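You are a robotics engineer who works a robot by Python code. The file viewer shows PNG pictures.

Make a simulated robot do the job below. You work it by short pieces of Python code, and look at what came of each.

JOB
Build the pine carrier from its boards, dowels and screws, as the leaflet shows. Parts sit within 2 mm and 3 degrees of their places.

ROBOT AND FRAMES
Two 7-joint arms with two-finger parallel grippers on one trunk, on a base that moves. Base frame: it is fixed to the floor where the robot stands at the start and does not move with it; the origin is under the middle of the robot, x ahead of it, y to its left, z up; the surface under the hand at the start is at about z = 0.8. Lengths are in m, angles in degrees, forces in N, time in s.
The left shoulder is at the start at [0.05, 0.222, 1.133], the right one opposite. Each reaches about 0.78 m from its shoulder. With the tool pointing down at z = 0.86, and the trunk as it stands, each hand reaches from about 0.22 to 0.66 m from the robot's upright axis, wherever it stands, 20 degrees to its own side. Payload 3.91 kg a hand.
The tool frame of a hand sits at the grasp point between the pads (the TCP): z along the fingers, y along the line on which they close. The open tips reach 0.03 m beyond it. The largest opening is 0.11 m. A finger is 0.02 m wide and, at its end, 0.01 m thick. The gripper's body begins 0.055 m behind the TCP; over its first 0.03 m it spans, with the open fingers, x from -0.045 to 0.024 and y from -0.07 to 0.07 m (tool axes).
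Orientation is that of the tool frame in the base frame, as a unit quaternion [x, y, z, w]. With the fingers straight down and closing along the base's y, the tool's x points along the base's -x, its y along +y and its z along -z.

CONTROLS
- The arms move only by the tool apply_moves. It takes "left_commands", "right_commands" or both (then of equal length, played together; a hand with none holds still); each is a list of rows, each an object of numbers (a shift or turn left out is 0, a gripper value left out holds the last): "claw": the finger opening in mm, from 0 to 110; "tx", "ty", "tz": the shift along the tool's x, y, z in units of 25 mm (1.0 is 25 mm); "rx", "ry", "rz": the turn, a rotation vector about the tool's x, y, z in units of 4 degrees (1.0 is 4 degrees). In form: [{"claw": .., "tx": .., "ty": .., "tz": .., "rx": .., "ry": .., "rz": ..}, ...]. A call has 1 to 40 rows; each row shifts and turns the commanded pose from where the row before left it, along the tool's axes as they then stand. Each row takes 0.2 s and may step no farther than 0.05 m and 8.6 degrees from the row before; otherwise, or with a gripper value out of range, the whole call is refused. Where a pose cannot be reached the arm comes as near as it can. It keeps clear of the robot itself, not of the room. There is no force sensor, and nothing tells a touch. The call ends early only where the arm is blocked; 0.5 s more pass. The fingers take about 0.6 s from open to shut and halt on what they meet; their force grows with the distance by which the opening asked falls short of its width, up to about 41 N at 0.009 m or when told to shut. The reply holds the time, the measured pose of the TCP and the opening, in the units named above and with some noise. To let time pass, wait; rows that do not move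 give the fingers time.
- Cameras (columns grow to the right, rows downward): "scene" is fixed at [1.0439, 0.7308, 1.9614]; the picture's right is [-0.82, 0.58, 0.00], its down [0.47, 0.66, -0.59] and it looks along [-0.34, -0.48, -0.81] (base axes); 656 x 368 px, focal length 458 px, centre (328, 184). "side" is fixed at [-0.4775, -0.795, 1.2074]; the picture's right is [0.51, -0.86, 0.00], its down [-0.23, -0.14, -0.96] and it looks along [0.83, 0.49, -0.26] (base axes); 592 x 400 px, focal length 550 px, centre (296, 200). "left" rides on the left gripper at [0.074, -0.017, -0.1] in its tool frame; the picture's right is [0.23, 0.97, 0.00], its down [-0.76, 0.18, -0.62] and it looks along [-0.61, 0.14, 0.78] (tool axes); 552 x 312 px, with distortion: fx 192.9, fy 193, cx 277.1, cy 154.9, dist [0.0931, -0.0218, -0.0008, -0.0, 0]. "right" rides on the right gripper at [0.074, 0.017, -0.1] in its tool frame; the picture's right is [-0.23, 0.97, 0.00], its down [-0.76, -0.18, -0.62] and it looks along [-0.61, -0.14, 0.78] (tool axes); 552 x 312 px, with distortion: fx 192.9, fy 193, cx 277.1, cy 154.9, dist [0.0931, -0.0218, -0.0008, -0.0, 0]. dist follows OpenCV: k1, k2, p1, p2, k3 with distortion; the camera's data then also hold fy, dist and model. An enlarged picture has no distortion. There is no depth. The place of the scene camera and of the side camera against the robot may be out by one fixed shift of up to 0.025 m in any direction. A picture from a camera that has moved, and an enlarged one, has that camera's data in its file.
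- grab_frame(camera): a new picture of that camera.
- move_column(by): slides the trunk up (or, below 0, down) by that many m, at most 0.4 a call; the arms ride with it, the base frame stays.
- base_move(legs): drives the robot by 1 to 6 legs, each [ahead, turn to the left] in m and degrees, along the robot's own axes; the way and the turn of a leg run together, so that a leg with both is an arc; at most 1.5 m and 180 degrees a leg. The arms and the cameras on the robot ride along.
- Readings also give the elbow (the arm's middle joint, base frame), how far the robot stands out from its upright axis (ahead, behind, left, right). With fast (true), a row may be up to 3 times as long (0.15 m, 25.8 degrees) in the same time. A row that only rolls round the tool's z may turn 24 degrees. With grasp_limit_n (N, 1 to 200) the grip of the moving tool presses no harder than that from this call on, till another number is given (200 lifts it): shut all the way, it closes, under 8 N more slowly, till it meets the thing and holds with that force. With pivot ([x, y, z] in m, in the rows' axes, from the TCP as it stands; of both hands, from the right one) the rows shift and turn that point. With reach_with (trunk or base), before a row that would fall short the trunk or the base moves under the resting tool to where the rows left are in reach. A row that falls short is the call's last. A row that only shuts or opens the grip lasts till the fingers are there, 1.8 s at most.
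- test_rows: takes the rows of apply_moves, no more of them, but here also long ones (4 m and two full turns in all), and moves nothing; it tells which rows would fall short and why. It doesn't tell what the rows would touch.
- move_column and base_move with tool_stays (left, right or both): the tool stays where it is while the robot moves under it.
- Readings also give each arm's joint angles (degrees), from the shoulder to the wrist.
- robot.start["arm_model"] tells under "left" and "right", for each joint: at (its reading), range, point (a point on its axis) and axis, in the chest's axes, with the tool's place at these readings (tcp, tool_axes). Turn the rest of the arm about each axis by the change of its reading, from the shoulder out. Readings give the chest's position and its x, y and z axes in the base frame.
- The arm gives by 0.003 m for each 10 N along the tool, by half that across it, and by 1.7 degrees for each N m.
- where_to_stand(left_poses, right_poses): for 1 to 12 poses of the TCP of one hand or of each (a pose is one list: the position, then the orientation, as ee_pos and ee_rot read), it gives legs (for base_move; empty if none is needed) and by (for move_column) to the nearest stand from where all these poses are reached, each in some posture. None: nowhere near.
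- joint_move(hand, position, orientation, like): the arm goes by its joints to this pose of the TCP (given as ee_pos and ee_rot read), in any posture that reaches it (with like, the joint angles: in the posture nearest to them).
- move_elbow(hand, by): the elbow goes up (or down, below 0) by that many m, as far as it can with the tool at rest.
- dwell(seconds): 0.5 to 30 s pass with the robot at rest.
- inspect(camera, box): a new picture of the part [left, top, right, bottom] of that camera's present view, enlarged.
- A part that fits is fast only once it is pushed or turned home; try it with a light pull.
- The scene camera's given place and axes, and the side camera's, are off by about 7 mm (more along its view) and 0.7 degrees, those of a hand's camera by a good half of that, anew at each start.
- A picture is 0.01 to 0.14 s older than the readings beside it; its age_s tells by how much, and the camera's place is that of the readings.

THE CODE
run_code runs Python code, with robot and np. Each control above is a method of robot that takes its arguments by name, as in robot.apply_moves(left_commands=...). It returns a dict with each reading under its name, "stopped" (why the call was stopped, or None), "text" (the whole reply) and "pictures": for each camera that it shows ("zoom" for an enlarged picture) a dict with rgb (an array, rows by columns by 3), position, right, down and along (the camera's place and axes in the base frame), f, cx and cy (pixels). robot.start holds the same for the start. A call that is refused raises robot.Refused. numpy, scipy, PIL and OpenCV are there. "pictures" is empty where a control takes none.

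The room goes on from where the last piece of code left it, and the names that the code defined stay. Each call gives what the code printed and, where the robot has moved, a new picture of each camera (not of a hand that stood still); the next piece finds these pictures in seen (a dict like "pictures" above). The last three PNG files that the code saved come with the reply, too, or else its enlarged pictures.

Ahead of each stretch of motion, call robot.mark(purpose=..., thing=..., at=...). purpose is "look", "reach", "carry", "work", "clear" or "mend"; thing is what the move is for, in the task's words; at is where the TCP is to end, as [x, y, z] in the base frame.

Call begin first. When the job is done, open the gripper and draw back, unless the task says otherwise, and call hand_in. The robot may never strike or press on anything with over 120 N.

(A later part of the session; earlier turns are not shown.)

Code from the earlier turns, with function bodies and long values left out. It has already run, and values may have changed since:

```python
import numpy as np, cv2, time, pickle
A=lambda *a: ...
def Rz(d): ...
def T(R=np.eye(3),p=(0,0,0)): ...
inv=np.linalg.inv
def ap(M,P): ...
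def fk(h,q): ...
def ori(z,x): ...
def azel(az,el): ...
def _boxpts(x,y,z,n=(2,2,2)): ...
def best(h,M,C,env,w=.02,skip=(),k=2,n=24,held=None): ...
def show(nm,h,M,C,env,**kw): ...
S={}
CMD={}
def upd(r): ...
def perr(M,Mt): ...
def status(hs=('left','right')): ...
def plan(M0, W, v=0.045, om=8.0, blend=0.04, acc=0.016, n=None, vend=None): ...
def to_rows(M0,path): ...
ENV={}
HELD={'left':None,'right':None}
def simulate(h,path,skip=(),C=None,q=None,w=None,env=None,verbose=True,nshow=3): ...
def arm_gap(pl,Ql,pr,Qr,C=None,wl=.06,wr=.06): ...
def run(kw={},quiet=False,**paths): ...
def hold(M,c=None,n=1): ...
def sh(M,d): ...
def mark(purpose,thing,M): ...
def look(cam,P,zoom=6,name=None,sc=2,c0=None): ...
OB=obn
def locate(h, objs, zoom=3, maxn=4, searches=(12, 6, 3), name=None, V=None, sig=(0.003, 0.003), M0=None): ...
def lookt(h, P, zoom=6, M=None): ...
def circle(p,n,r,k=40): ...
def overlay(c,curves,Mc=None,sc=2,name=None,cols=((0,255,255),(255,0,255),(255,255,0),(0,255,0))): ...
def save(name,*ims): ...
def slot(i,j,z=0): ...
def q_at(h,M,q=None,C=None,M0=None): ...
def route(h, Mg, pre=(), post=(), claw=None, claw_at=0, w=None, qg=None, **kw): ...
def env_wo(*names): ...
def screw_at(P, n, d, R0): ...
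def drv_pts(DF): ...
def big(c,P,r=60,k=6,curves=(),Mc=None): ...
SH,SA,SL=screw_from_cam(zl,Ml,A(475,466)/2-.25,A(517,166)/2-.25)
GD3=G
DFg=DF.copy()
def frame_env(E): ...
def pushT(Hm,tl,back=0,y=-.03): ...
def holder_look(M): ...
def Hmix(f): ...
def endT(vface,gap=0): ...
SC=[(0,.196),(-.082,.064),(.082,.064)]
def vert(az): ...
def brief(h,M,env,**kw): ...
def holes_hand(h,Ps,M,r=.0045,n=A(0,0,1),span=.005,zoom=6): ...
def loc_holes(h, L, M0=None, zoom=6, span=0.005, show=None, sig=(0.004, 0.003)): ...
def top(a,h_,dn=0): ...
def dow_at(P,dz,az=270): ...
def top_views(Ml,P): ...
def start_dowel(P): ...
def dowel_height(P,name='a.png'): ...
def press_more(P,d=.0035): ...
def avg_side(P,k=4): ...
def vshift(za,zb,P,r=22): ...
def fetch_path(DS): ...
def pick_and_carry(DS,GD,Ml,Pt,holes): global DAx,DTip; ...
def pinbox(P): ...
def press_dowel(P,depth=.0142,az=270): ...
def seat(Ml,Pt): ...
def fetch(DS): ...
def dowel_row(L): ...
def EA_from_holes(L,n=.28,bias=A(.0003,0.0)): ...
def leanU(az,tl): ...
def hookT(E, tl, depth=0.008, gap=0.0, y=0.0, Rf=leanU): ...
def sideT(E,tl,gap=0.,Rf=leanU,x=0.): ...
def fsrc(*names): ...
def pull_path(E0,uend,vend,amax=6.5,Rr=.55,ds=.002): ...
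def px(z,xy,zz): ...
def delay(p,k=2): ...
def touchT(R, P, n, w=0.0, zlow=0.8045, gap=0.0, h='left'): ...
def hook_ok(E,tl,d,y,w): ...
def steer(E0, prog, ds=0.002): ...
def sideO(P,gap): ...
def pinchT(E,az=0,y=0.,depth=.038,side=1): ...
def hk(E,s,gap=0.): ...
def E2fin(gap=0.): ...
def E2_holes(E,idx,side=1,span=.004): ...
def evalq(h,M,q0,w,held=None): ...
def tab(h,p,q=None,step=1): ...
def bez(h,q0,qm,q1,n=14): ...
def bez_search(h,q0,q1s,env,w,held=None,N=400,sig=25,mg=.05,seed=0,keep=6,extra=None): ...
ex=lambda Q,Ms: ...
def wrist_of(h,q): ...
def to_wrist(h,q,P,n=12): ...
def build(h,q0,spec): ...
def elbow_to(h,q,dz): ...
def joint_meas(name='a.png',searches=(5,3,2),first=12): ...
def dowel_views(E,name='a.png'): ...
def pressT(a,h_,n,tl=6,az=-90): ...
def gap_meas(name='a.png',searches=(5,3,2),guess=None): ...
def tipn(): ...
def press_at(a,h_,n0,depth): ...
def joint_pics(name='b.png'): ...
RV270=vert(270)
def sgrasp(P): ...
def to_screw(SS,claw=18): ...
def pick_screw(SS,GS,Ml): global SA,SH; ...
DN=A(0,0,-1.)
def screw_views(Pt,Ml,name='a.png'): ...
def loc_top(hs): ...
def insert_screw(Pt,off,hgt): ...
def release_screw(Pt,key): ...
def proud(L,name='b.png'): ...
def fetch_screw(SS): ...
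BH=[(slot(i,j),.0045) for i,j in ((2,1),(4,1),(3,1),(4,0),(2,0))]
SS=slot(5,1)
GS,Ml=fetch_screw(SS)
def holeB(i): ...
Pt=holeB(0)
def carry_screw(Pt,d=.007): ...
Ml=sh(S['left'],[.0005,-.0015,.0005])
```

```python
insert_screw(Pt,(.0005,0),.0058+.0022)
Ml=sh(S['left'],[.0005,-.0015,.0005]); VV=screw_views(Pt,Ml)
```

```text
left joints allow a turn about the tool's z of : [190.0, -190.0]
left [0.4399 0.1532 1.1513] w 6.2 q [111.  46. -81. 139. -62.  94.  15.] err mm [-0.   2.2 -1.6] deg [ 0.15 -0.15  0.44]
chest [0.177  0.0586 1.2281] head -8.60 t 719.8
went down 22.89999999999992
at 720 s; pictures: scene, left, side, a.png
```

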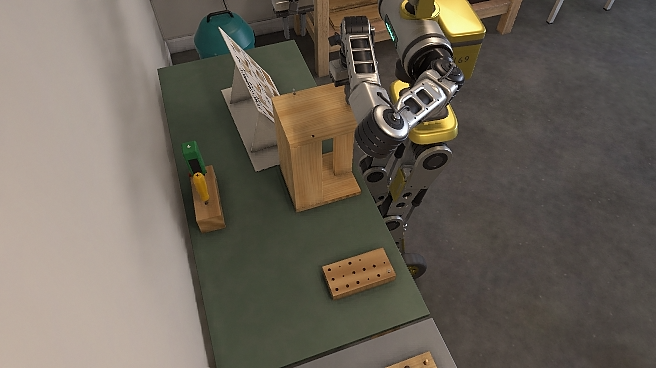

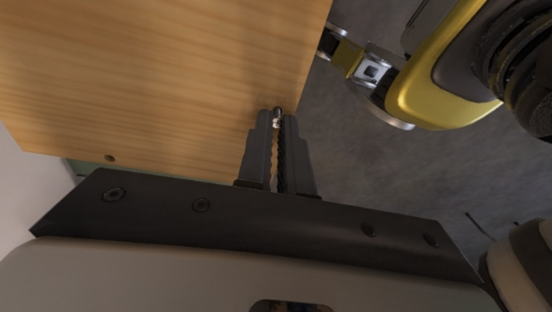

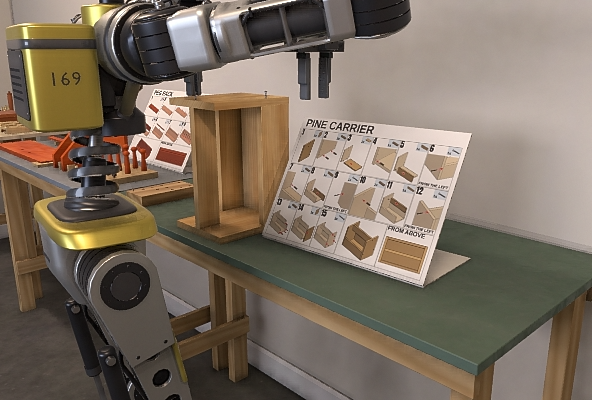

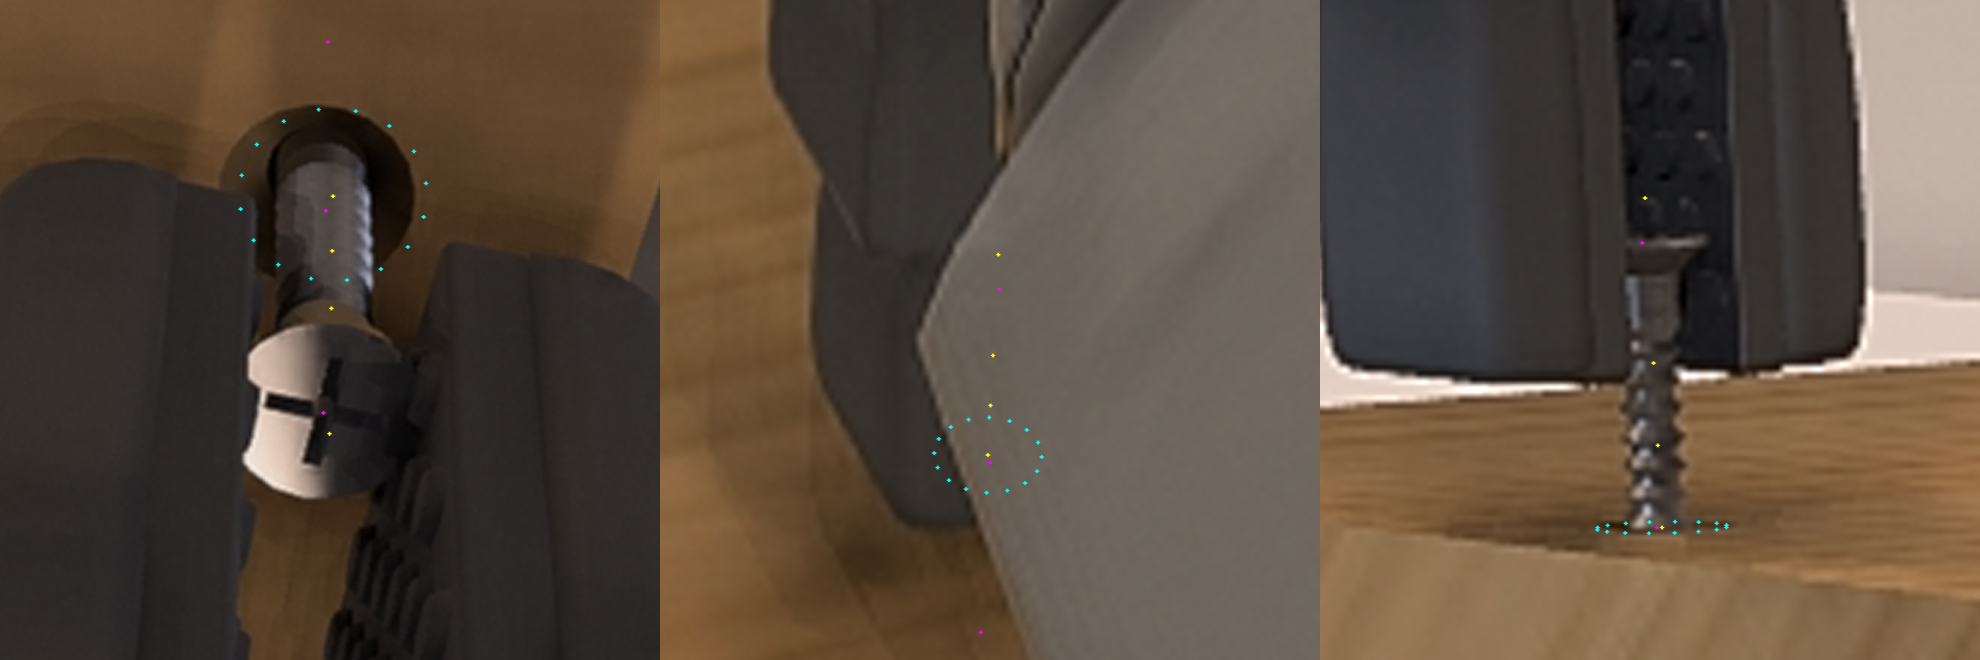

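```python
def release_screw(Pt,key):
    HELD['left']=None; mark('clear','screw',sh(CMD['left'],[0,0,.035])); run(left=hold(CMD['left'],18),quiet=True); ENV[key]=(T(p=Pt+[0,0,.009]),A(.008,.008,.018))
release_screw(Pt,'s0')
SS=slot(5,0); GS,Ml=fetch_screw(SS); proud([SC[0],SC[1]])
```

```text
left joints allow a turn about the tool's z of : [190.0, -190.0]
left 15 rows; ik err 0.0 mm; limit margin (3, 6, 3); q end [  89.  111. -120.  113. -103.   61.  -77.] clear [(12, 'tip', 'pins', 14), (27, 'tip', 'block', 14), (32, 'tip', 's0', 0)]
left joints allow a turn about the tool's z of : [90.0, -270.0]
left [0.4588 0.5299 0.8859] w 18.2 q [  91.  112. -122.  112. -103.   62.  -77.] err mm [-3.3  4.  -1.9] deg [0.   0.   0.44]
chest [0.1772 0.058  1.229 ] head -8.59 t 724.3
loc left 5 holes; true-read [ 1.35 -2.79  1.01] res 0.4
at 724 s; pictures: scene, left, side, a.png, b.png
```

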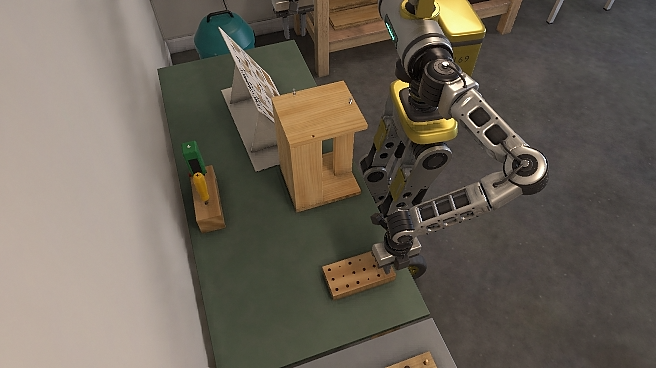

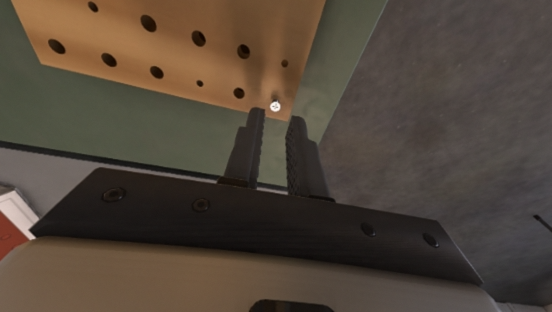

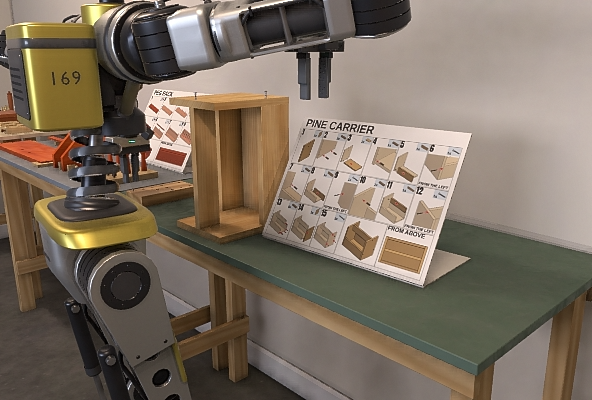

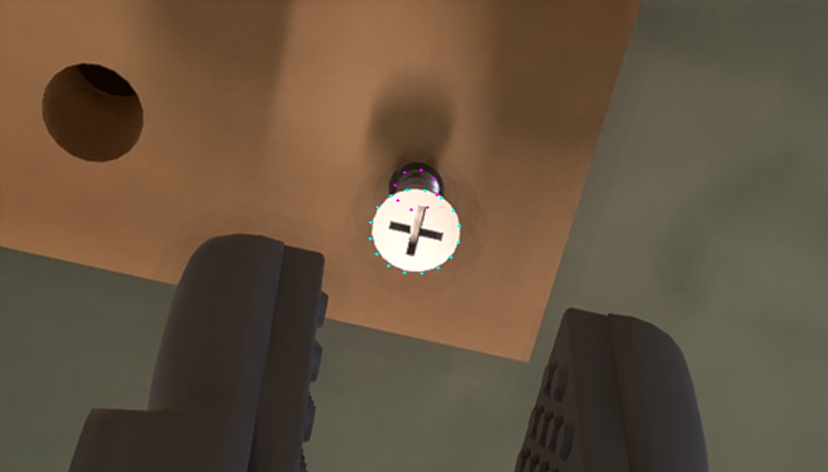

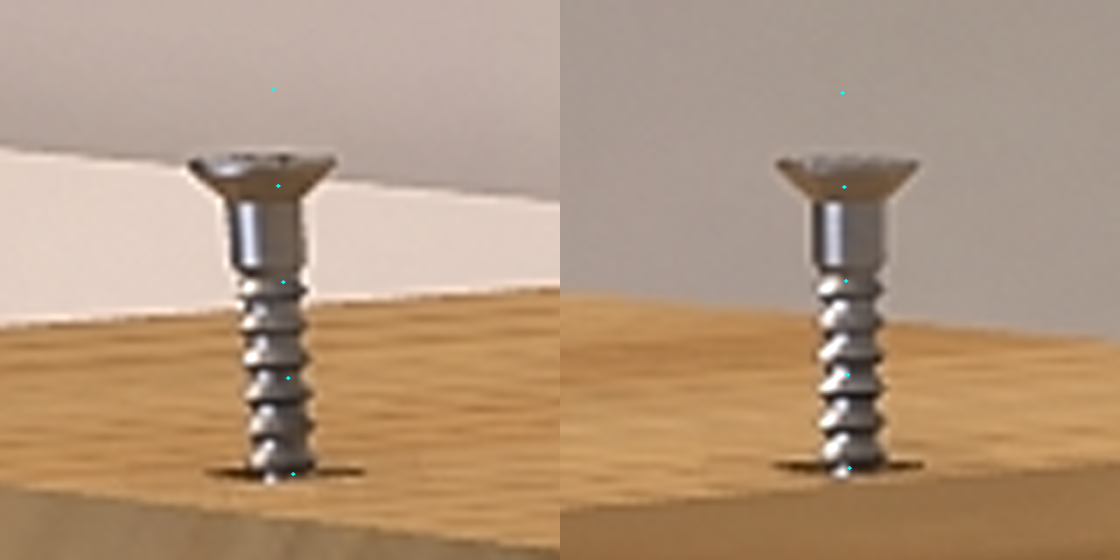

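```python
Pt=holeB(2)
pick_screw(SS,GS,Ml)
mark('carry','screw',screw_at(Pt,DN,-.0156,RV270))
carry_screw(Pt)
Ml=sh(S['left'],[.0005,-.0015,.0005]); print('tip-hole',((ap(Ml,SH+SA*SL)-Pt)*1e3).round(2)); VV=screw_views(Pt,Ml)
```

```text
left joints allow a turn about the tool's z of : [90.0, -250.0]
loc left 5 holes; true-read [ 0.87 -1.91  0.95] res 0.3
head in tool [ 4.03  1.8  22.44]
left joints allow a turn about the tool's z of : [90.0, -250.0]
loc left 5 holes; true-read [ 0.31 -1.41 -0.03] res 0.3
head in tool [ 4.39  0.75 22.76]
left joints allow a turn about the tool's z of : [90.0, -250.0]
w 0.0061
left 19 rows; ik err 0.0 mm; limit margin (6, 6, 14); q end [107.  58. -83. 116. -72. 105. -20.] clear [(7, 'held', 'E2', 18), (8, 'held', 'bench', 0), (14, 'finger', 'pins', 0), (23, 'held', 'S2', 18)]
left joints allow a turn about the tool's z of : [150.0, -190.0]
left [0.5719 0.2298 1.1747] w 6.1 q [104.  58. -79. 117. -73. 106. -20.] err mm [-0.9 -1.8 -1.5] deg [-0.02 -0.03 -0.04]
chest [0.175  0.0578 1.2333] head -8.60 t 730.9
tip-hole [-0.4  -3.34  6.04]
at 731 s; pictures: scene, left, side, a.png
```

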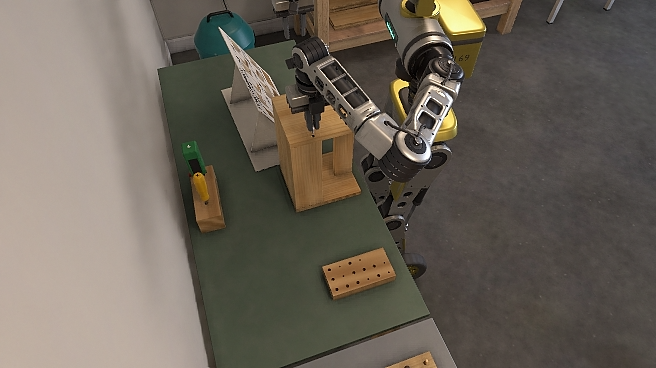

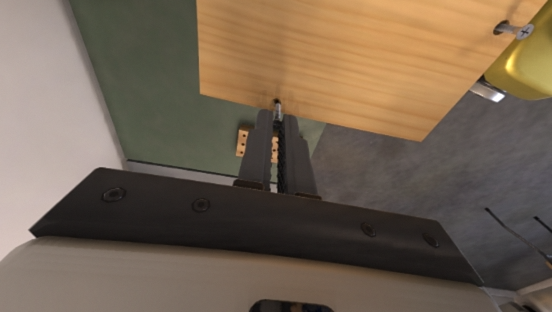

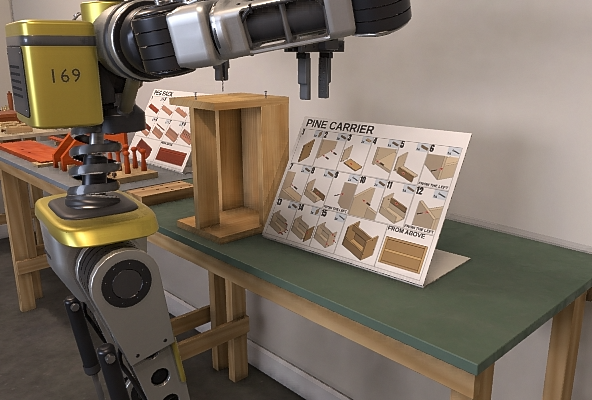

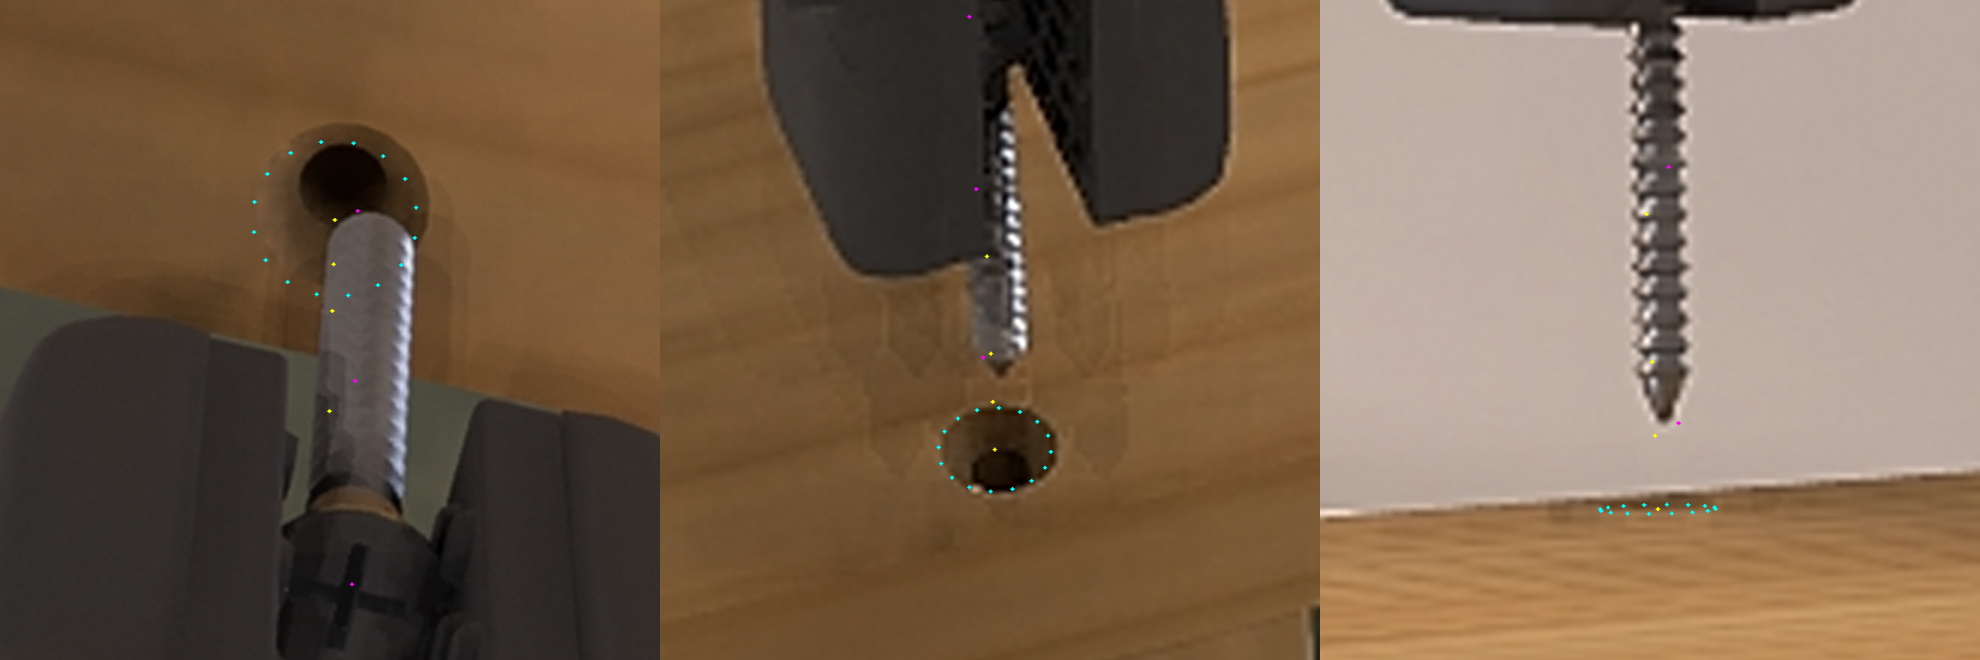

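```python
insert_screw(Pt,(-.0011,-.0011),.0057+.0018)
Ml=sh(S['left'],[.0005,-.0015,.0005]); VV=screw_views(Pt,Ml)
```

```text
left joints allow a turn about the tool's z of : [150.0, -190.0]
left [0.5722 0.2323 1.1546] w 6.1 q [101.  59. -80. 118. -75. 104. -20.] err mm [-1.8 -0.5  1.1] deg [-0.02 -0.03 -0.04]
chest [0.175  0.0579 1.2333] head -8.60 t 732.7
went down 20.10000000000001
at 733 s; pictures: scene, left, side, a.png
```

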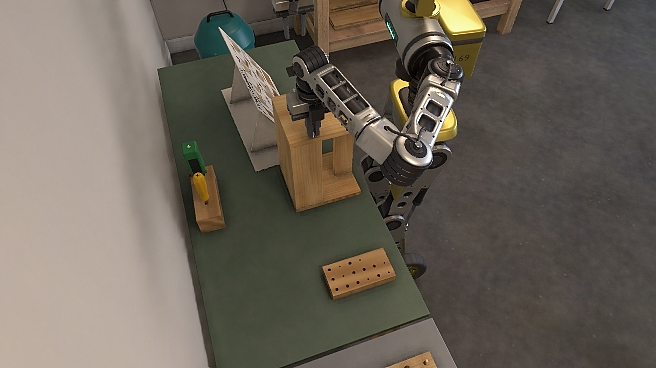

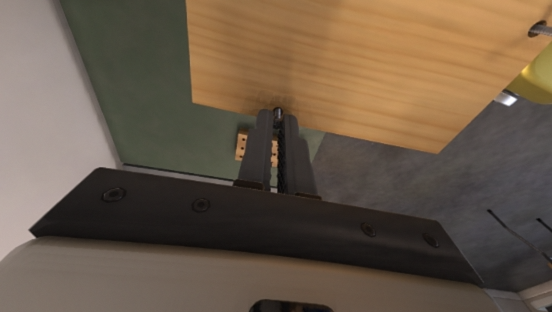

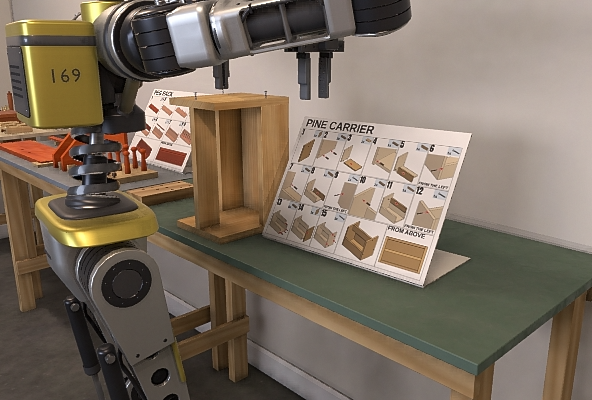

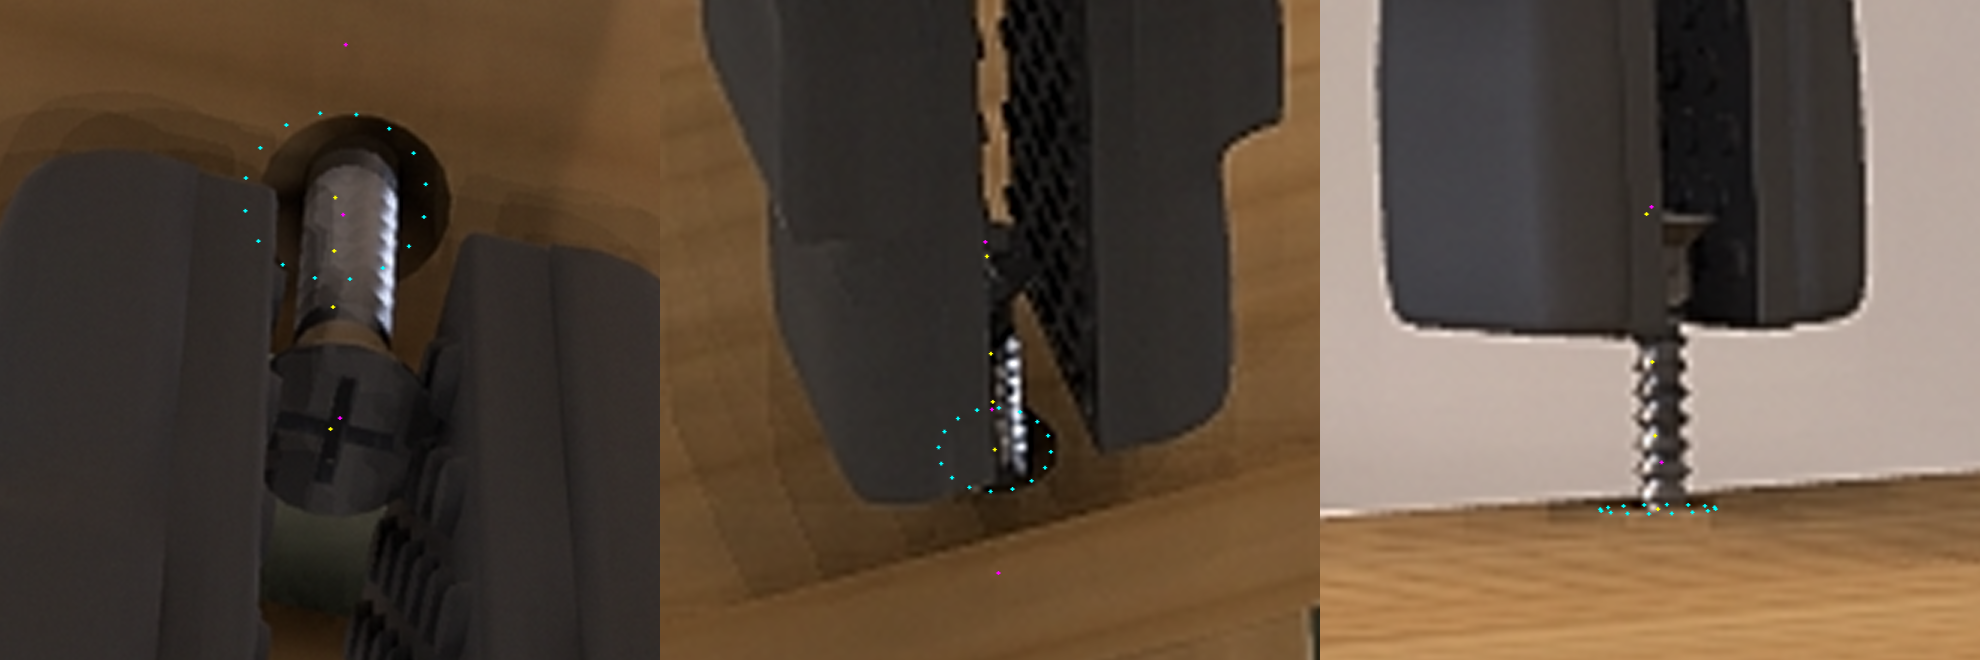

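```python
M_=holder_look(OB['HO'][0]); dpos=ap(OB['HO'][0],[0,-.0418,0]); print(dpos)
Dg=GD3@DFg; print('old driver frame',Dg.round(4))
def drvF(P,yw): return T(Rz(yw)@Dg[:3,:3],[P[0],P[1],Dg[2,3]])
zd=look('scene',[dpos[0],dpos[1],.95],6); zs=look('side',[dpos[0],dpos[1],1.0],6)
bx=lambda F:[ap(F,np.vstack([_boxpts((-.021,.021),(s,s),(z,z),(8,1,1)) for s in (-.021,.021) for z in (-.212,-.10)]+[_boxpts((s,s),(-.021,.021),(z,z),(1,8,1)) for s in (-.021,.021) for z in (-.212,-.10)]))]
save('b.png',overlay(zd,bx(drvF(dpos,-3.1)),sc=2))
```

```text
fit ['HO'] moved mm [-0.13 -0.64  0.  ] deg [ 0.   -0.   -0.04] n 62 sd [0.  0.1 0.  0.  0.  0.6]
   med px 0.14, share within 1 px 1.00
holder [0.8814 0.1183 0.8344] -3.134011212451497
[0.8791 0.0765 0.8344]
old driver frame [[-1.     -0.      0.      0.8797]
 [ 0.      1.     -0.      0.1235]
 [-0.     -0.     -1.      0.807 ]
 [ 0.      0.      0.      1.    ]]
at 733 s; pictures: a.png, b.png
```

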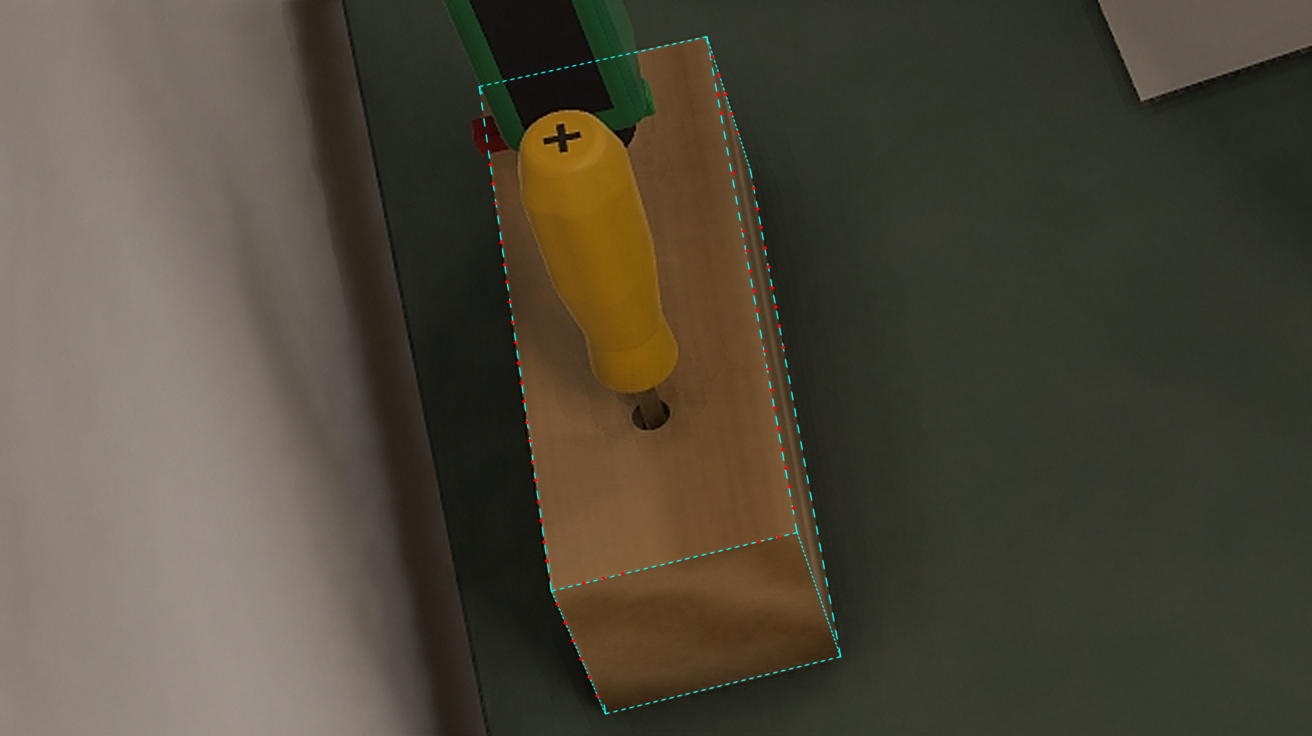

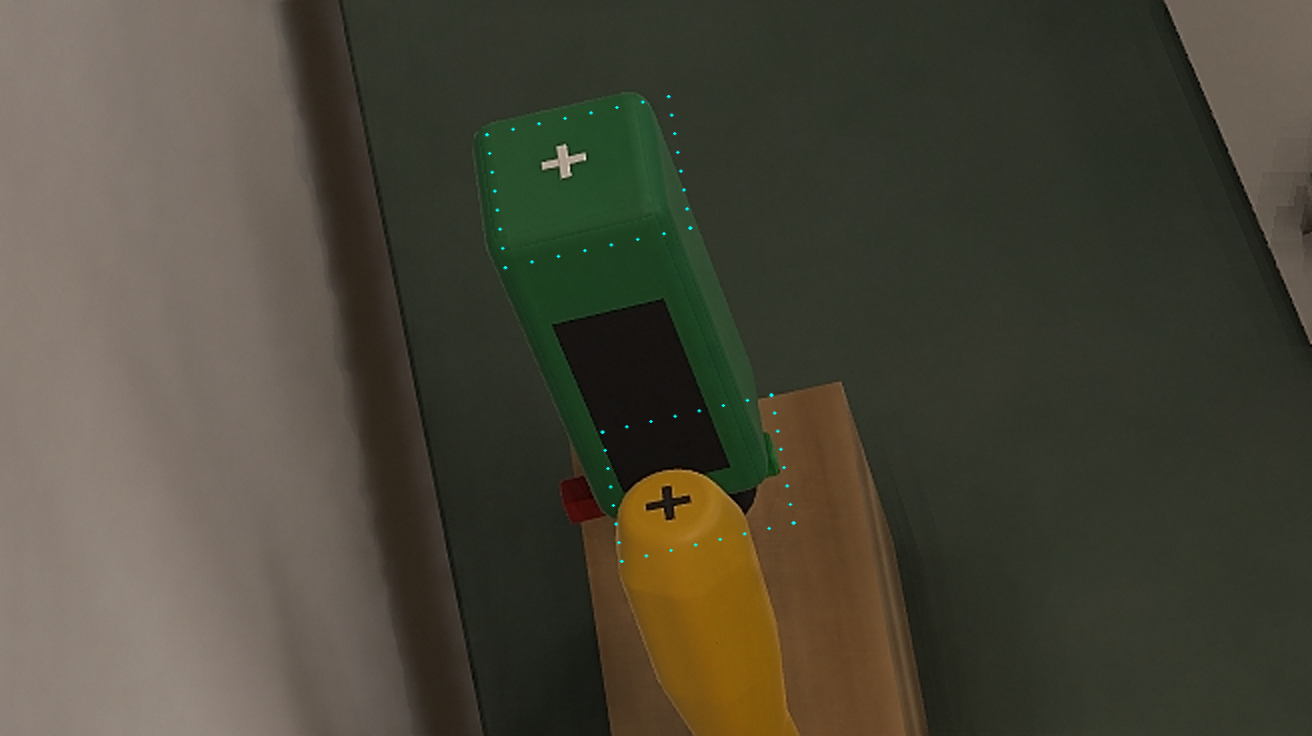

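```python
print('top mark',px(zd,(563,160),1.019),px(zd,(563,160),1.024))
ENV['s2']=(T(p=Pt+[0,0,.009]),A(.008,.008,.018)); HELD['left']=None
ENV['driver']=(T(Rz(-3.1),[dpos[0]+.003,dpos[1]-.002,.9485]),A(.05,.044,.15))
GD4=drvF(dpos+A(.003,-.002,0),-3.1)@inv(DFg); PRE=GD4@T(p=[0,0,-.07]); print(GD4[:3,3])
show('grasp','left',GD4,S['C'],env_wo('driver'),w=.062,k=4,n=50)
Up=sh(CMD['left'],[0,0,.036])
W=route('left',PRE,pre=[Up],qg=[105,20,-115,50,-40,50,-120],w=.062,mg=.04,null=2); W[2]=(W[2],62)
p=delay(plan(CMD['left'],W,blend=.02,vend=.012),1); Q=tab('left',p,step=2); simulate('left',p[1:],nshow=6,w=.018)
p2=plan(PRE,[GD4],v=.02); Q2,_=simulate('left',p2,q=Q[-1],w=.062,nshow=7)
p3=plan(GD4,[sh(GD4,[0,.049,0]),sh(GD4,[0,.047,.085])],v=.02,blend=0); Q3,_=simulate('left',p3,q=Q2[-1],w=.042,nshow=7,env=env_wo('driver','yellow','holder'))
print(robot.test_rows(left_commands=to_rows(CMD['left'],p+p2+p3)[:40])['text'])
```

```text
top mark [0.8835 0.0683 1.019 ] [0.883  0.0731 1.024 ]
[0.8771 0.0748 0.982 ]
grasp left 
    0.035 [  91.    3. -124.   36.  100.  -50.   42.] (0.0343, 'body', 'yellow') elbow [0.55 0.23 1.23]
    0.030 [  90.    4. -119.   36.  -85.   51. -137.] (0.0297, 'elbow', 's2') elbow [0.55 0.23 1.22]
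    0.030 [  90.    4. -119.   36.   94.  -51.   43.] (0.0294, 'elbow', 's2') elbow [0.55 0.23 1.22]
    0.027 [  89.    5. -116.   36.   92.  -52.   43.] (0.0269, 'elbow', 's2') elbow [0.55 0.23 1.22]
optpath left costs [0.02] len 0.37 q end [  90.   16.  -94.   58. -110.   68. -128.]
[0.574 0.233 1.169] [-0.  0. -1.] [103.  58. -79. 116. -74. 106. -20.] 
[0.6   0.203 1.2  ] [ 0.04 -0.12 -0.99] [104.  54. -76. 109. -73. 103. -30.] 
[0.663 0.167 1.188] [ 0.05 -0.07 -1.  ] [102.  41. -79.  93. -80. 103. -50.] 
[0.714 0.138 1.162] [ 0.09 -0.   -1.  ] [100.  31. -83.  80. -88. 101. -70.] 
[0.755 0.114 1.131] [ 0.18  0.04 -0.98] [ 98.  24. -86.  71. -95.  95. -88.] 
[0.791 0.094 1.102] [ 0.28  0.04 -0.96] [  95.   19.  -89.   64. -101.   87. -103.] 
[0.822 0.078 1.075] [ 0.39  0.01 -0.92] [  92.   16.  -91.   59. -106.   78. -118.] 
[0.843 0.076 1.045] [ 0.45 -0.02 -0.89] [  89.   15.  -93.   56. -110.   69. -127.] 
left 15 rows; ik err 0.0 mm; limit margin (9, 6, 0); q end [  89.   16.  -93.   58. -110.   68. -128.] clear [(9, 'tip', 'driver', 13), (34, 'tip', 's2', 0), (34, 'tip', 'yellow', 14), (37, 'tip', 'E2', 4), (39, 'cam', 'sheet', 14), (49, 'elbow', 's2', 13)]
left 4 rows; ik err 0.0 mm; limit margin (29, 2, 3); q end [  82.    6.  -93.   36. -109.   59. -139.] clear [(1, 'elbow', 's2', 3), (9, 'finger', 'driver', 2), (9, 'tip', 'driver', 0), (17, 'elbow', 'E2', 3), (21, 'finger', 'yellow', 2), (29, 'tip', 'yellow', 0), (32, 'elbow', 'S2', 3)]
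left 8 rows; ik err 0.0 mm; limit margin (33, 7, 7); q end [  91.   18.  -91.   49. -107.   68. -139.] clear [(5, 'elbow', 's2', 0), (20, 'elbow', 'E2', 0), (20, 'fore', 's2', 2), (21, 'fore', 'E2', 1), (35, 'elbow', 'S2', 0), (36, 'fore', 'F', 0), (37, 'fore', 'S2', 1)]
every row is in reach
at 733 s; pictures: scene, side
```

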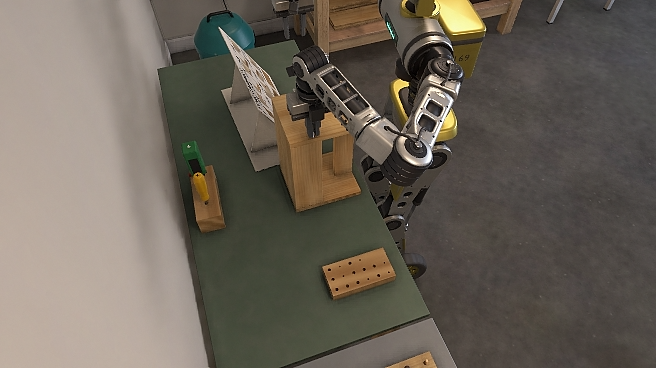

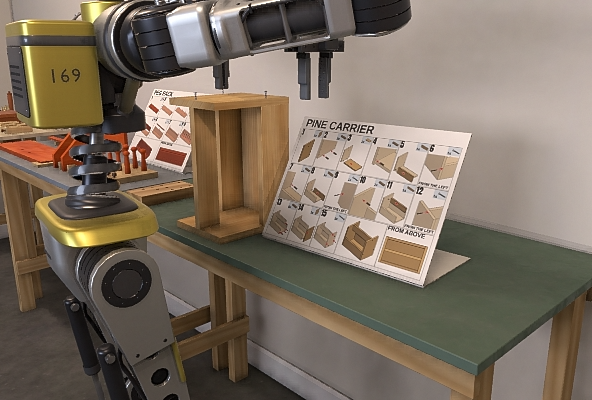

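```python
ENV['driver']=(T(Rz(-3.1),[dpos[0]+.002,dpos[1],.9485]),A(.05,.044,.159))
GD4=drvF(dpos+A(.002,0,0),-3.1)@inv(DFg); PRE=GD4@T(p=[0,0,-.08])
qP=q_at('left',PRE,Q[-1]); print(ap(S['C'],fk('left',qP)[1][3]))
for dz in (.05,.07,.09):
    q=elbow_to('left',qP,dz); print(dz,np.degrees(q).round())
    p2=plan(PRE,[GD4],v=.02); Q2,_=simulate('left',p2,q=q,w=.062,nshow=4,skip=('driver',))
    p3=plan(GD4,[sh(GD4,[0,.049,0]),sh(GD4,[0,.047,.085])],v=.02,blend=0); Q3,_=simulate('left',p3,q=Q2[-1],w=.042,nshow=3,env=env_wo('driver','yellow','holder'))
DF=DFg.copy(); hpD=drv_pts(DF); envD=env_wo('driver')
for az in (60,90,110,130,150,180):
    print('az',az)
    for i in range(3):
        o=[]
        for d in (.035,-.012):
            M=T(ori([0,0,-1],azel(az,0)),holeB(i)+[0,0,d])@inv(DF); b=best('left',M,S['C'],{k:v for k,v in envD.items() if k not in ('s0','s1','s2','E2','H','S1','S2')},w=.042,k=1,n=14,held=hpD[::2]); o.append([(round(float(s),3),q.astype(int).tolist(),c[1:]) for s,q,c,e in b])
        print('  ',i,o)
```

```text
[0.5548 0.2964 1.233 ]
0.05 [ 102.   15. -116.   60.  -92.   58. -125.]
left 5 rows; ik err 0.0 mm; limit margin (29, 2, 4); q end [  89.    6. -115.   37.  -89.   52. -137.] clear [(19, 'finger', 'yellow', 3), (26, 'tip', 'yellow', 1), (27, 'elbow', 's2', 4), (34, 'cam', 'sheet', 1)]
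left 8 rows; ik err 0.0 mm; limit margin (31, 3, 2); q end [ 100.   16. -114.   50.  -87.   58. -138.] clear [(32, 'elbow', 's2', 0), (36, 'fore', 'E2', 0), (46, 'fore', 's2', 2)]
0.07 [ 106.   12. -127.   60.  -82.   52. -125.]
left 5 rows; ik err 0.0 mm; limit margin (20, 3, 0); q end [  92.    4. -125.   37.  -80.   49. -137.] clear [(19, 'finger', 'yellow', 3), (26, 'tip', 'yellow', 1), (34, 'cam', 'sheet', 1), (38, 'elbow', 's2', 4)]
left 8 rows; ik err 0.0 mm; limit margin (21, 3, 3); q end [ 104.   14. -124.   50.  -78.   54. -139.] clear [(42, 'fore', 'E2', 0), (43, 'elbow', 's2', 0), (54, 'fore', 's2', 2)]
0.09 [ 110.    8. -137.   60.  -71.   47. -127.]
left 5 rows; ik err 0.0 mm; limit margin (10, 3, 1); q end [  94.    2. -135.   37.  -69.   46. -138.] clear [(19, 'finger', 'yellow', 3), (26, 'tip', 'yellow', 1), (34, 'cam', 'sheet', 1), (44, 'fore', 'E2', 4)]
left 8 rows; ik err 0.0 mm; limit margin (10, 3, 2); q end [ 107.   11. -134.   50.  -68.   50. -140.] clear [(47, 'fore', 'E2', 0), (54, 'elbow', 's2', 0), (55, 'cam', 'sheet', 0)]
az 60
   0 [[(0.05, [140, 55, -93, 115, -27, 89, 140], ('body', 'chest'))], [(0.042, [137, 59, -96, 123, -31, 84, 139], ('body', 'chest'))]]
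   1 [[(0.05, [132, 32, -102, 85, -32, 89, 125], ('held', 'F'))], [(0.05, [130, 35, -105, 92, -34, 82, 124], ('held', 'F'))]]
   2 [[(0.033, [153, 49, -131, 89, -26, 98, 104], ('held', 'F'))], [(0.043, [146, 56, -125, 96, -33, 94, 107], ('held', 'F'))]]
az 90
   0 [[(0.043, [119, 56, -60, 123, 137, -93, 4], ('body', 'chest'))], [(0.026, [93, 50, -37, 131, 127, -99, 13], ('body', 'chest'))]]
   1 [[(0.048, [115, 37, -72, 96, 122, -91, -10], ('held', 'F'))], [(0.05, [110, 40, -74, 104, 118, -86, -10], ('held', 'F'))]]
   2 [[(0.045, [145, 61, -110, 99, 139, -93, -37], ('held', 'F'))], [(0.05, [141, 66, -111, 107, 135, -87, -37], ('held', 'F'))]]
az 110
   0 [[(0.035, [116, 53, -52, 127, 130, -96, 29], ('body', 'chest'))], [(0.018, [125, 61, -70, 135, -50, 84, -156], ('body', 'chest'))]]
   1 [[(0.05, [121, 38, -77, 102, 117, -87, 12], ('held', 'F'))], [(0.05, [116, 41, -79, 110, 113, -81, 13], ('held', 'F'))]]
   2 [[(0.044, [134, 65, -91, 106, 127, -93, -10], ('held', 'F'))], [(0.05, [136, 69, -100, 113, 125, -86, -12], ('held', 'F'))]]
az 130
   0 [[(0.03, [141, 55, -76, 129, -49, 89, -136], ('body', 'head'))], [(0.012, [138, 59, -79, 138, -53, 83, -134], ('cam', 'chest'))]]
   1 [[(0.05, [127, 37, -82, 106, 113, -85, 34], ('held', 'F'))], [(0.05, [123, 40, -85, 113, 108, -80, 37], ('held', 'F'))]]
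   2 [[(0.041, [131, 65, -84, 112, 118, -95, 14], ('held', 'F'))], [(0.05, [123, 70, -81, 119, 114, -90, 15], ('held', 'F'))]]
az 150
   0 [[(0.029, [135, 48, -66, 130, -55, 99, -108], ('wrist', 'head'))], [(-0.004, [137, 52, -74, 139, -57, 90, -107], ('cam', 'chest'))]]
   1 [[(0.05, [138, 33, -93, 107, 113, -84, 54], ('held', 'F'))], [(0.05, [130, 35, -90, 114, 105, -83, 60], ('held', 'F'))]]
   2 [[(0.037, [134, 63, -85, 115, -68, 97, -143], ('held', 'F'))], [(0.042, [130, 67, -88, 123, -72, 91, -141], ('held', 'F'))]]
az 180
   0 [[(-0.001, [150, 40, -82, 127, 127, -101, 99], ('cam', 'head'))], [(-0.003, [139, 39, -76, 135, -58, 100, -72], ('cam', 'chest'))]]
   1 [[(0.042, [149, 23, -106, 103, 117, -86, 82], ('held', 'F'))], [(0.05, [143, 25, -104, 110, 110, -84, 89], ('held', 'F'))]]
   2 [[(0.034, [153, 54, -107, 117, 111, -95, 67], ('held', 'F'))], [(0.039, [148, 58, -107, 125, 106, -92, 72], ('held', 'F'))]]
at 733 s; pictures: none, as the robot has not moved
```

```python
W=route('left',PRE,pre=[Up],qg=[105,20,-115,50,-90,55,-125],w=.062,mg=.04,null=2); W[1]=(W[1],64)
p=delay(plan(CMD['left'],W,blend=.02,vend=.012),2); Q,L=simulate('left',p[1:],nshow=5,w=.018); print([c for m,c in p])
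assert 'every' in robot.test_rows(left_commands=to_rows(CMD['left'],p))['text'] and L[0][0]>.007
release_screw(Pt,'s2')
mark('reach','driver',GD4); run(left=p)
e0=ap(S['C'],fk('left',S['leftq'])[1][3]); print(e0)
r=upd(robot.move_elbow(hand='left',by=float(round(1.305-e0[2],3)))); status(('left',)); print(ap(S['C'],fk('left',S['leftq'])[1][3]))
S['leftpic']=robot.grab_frame(camera='left')['pictures']['left']
Ml=locate('left',['HO'],zoom=3,name='c.png'); print('true-PRE',perr(Ml,PRE))
zl=lookt('left',A(dpos[0],dpos[1],.98),2.2,Ml); save('a.png',overlay(zl,bx(drvF(dpos+A(.002,0,0),-3.1))))
proud(SC)
```

```text
optpath left costs [0.018] len 0.36 q end [  90.   17.  -93.   60. -110.   69. -127.]
left 15 rows; ik err 0.0 mm; limit margin (9, 6, 0); q end [  90.   18.  -93.   60. -111.   70. -127.] clear [(10, 'tip', 'driver', 14), (34, 'tip', 's2', 0), (38, 'tip', 'E2', 4), (39, 'tip', 'yellow', 14), (44, 'cam', 'sheet', 14)]
[None, None, None, 64, None, None, None, None, None, None, None, None, None, None, None, None]
left joints allow a turn about the tool's z of : [150.0, -190.0]
left joints allow a turn about the tool's z of : [40.0, -320.0]
left [0.8371 0.0783 1.0533] w 63.4 q [  91.   18.  -94.   62. -110.   69. -126.] err mm [-1.5 -0.5  0.7] deg [ 0.23 -0.16 -0.5 ]
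chest [0.1763 0.057  1.2316] head -8.60 t 737.0
[0.5559 0.2987 1.2334]
left [0.8374 0.078  1.0538] w 63.4 q [ 106.   13. -125.   62.  -84.   54. -124.] err mm [-1.2 -0.8  1.2] deg [ 0.23 -0.38 -0.38]
chest [0.176  0.0567 1.228 ] head -8.60 t 738.1
[0.5481 0.2761 1.3002]
locate left seen-read mm [ 0.26 -2.16 -1.1 ] deg [ 0.01  0.01 -0.07] n 45 med 0.05 sd [0.38 0.57 0.67 2.3  2.93 1.78]
true-PRE (array([-0.9599, -2.9609,  0.0682]), array([ 0.2321, -0.3717, -0.4465]))
at 738 s; pictures: scene, left, side, c.png, a.png, b.png
```

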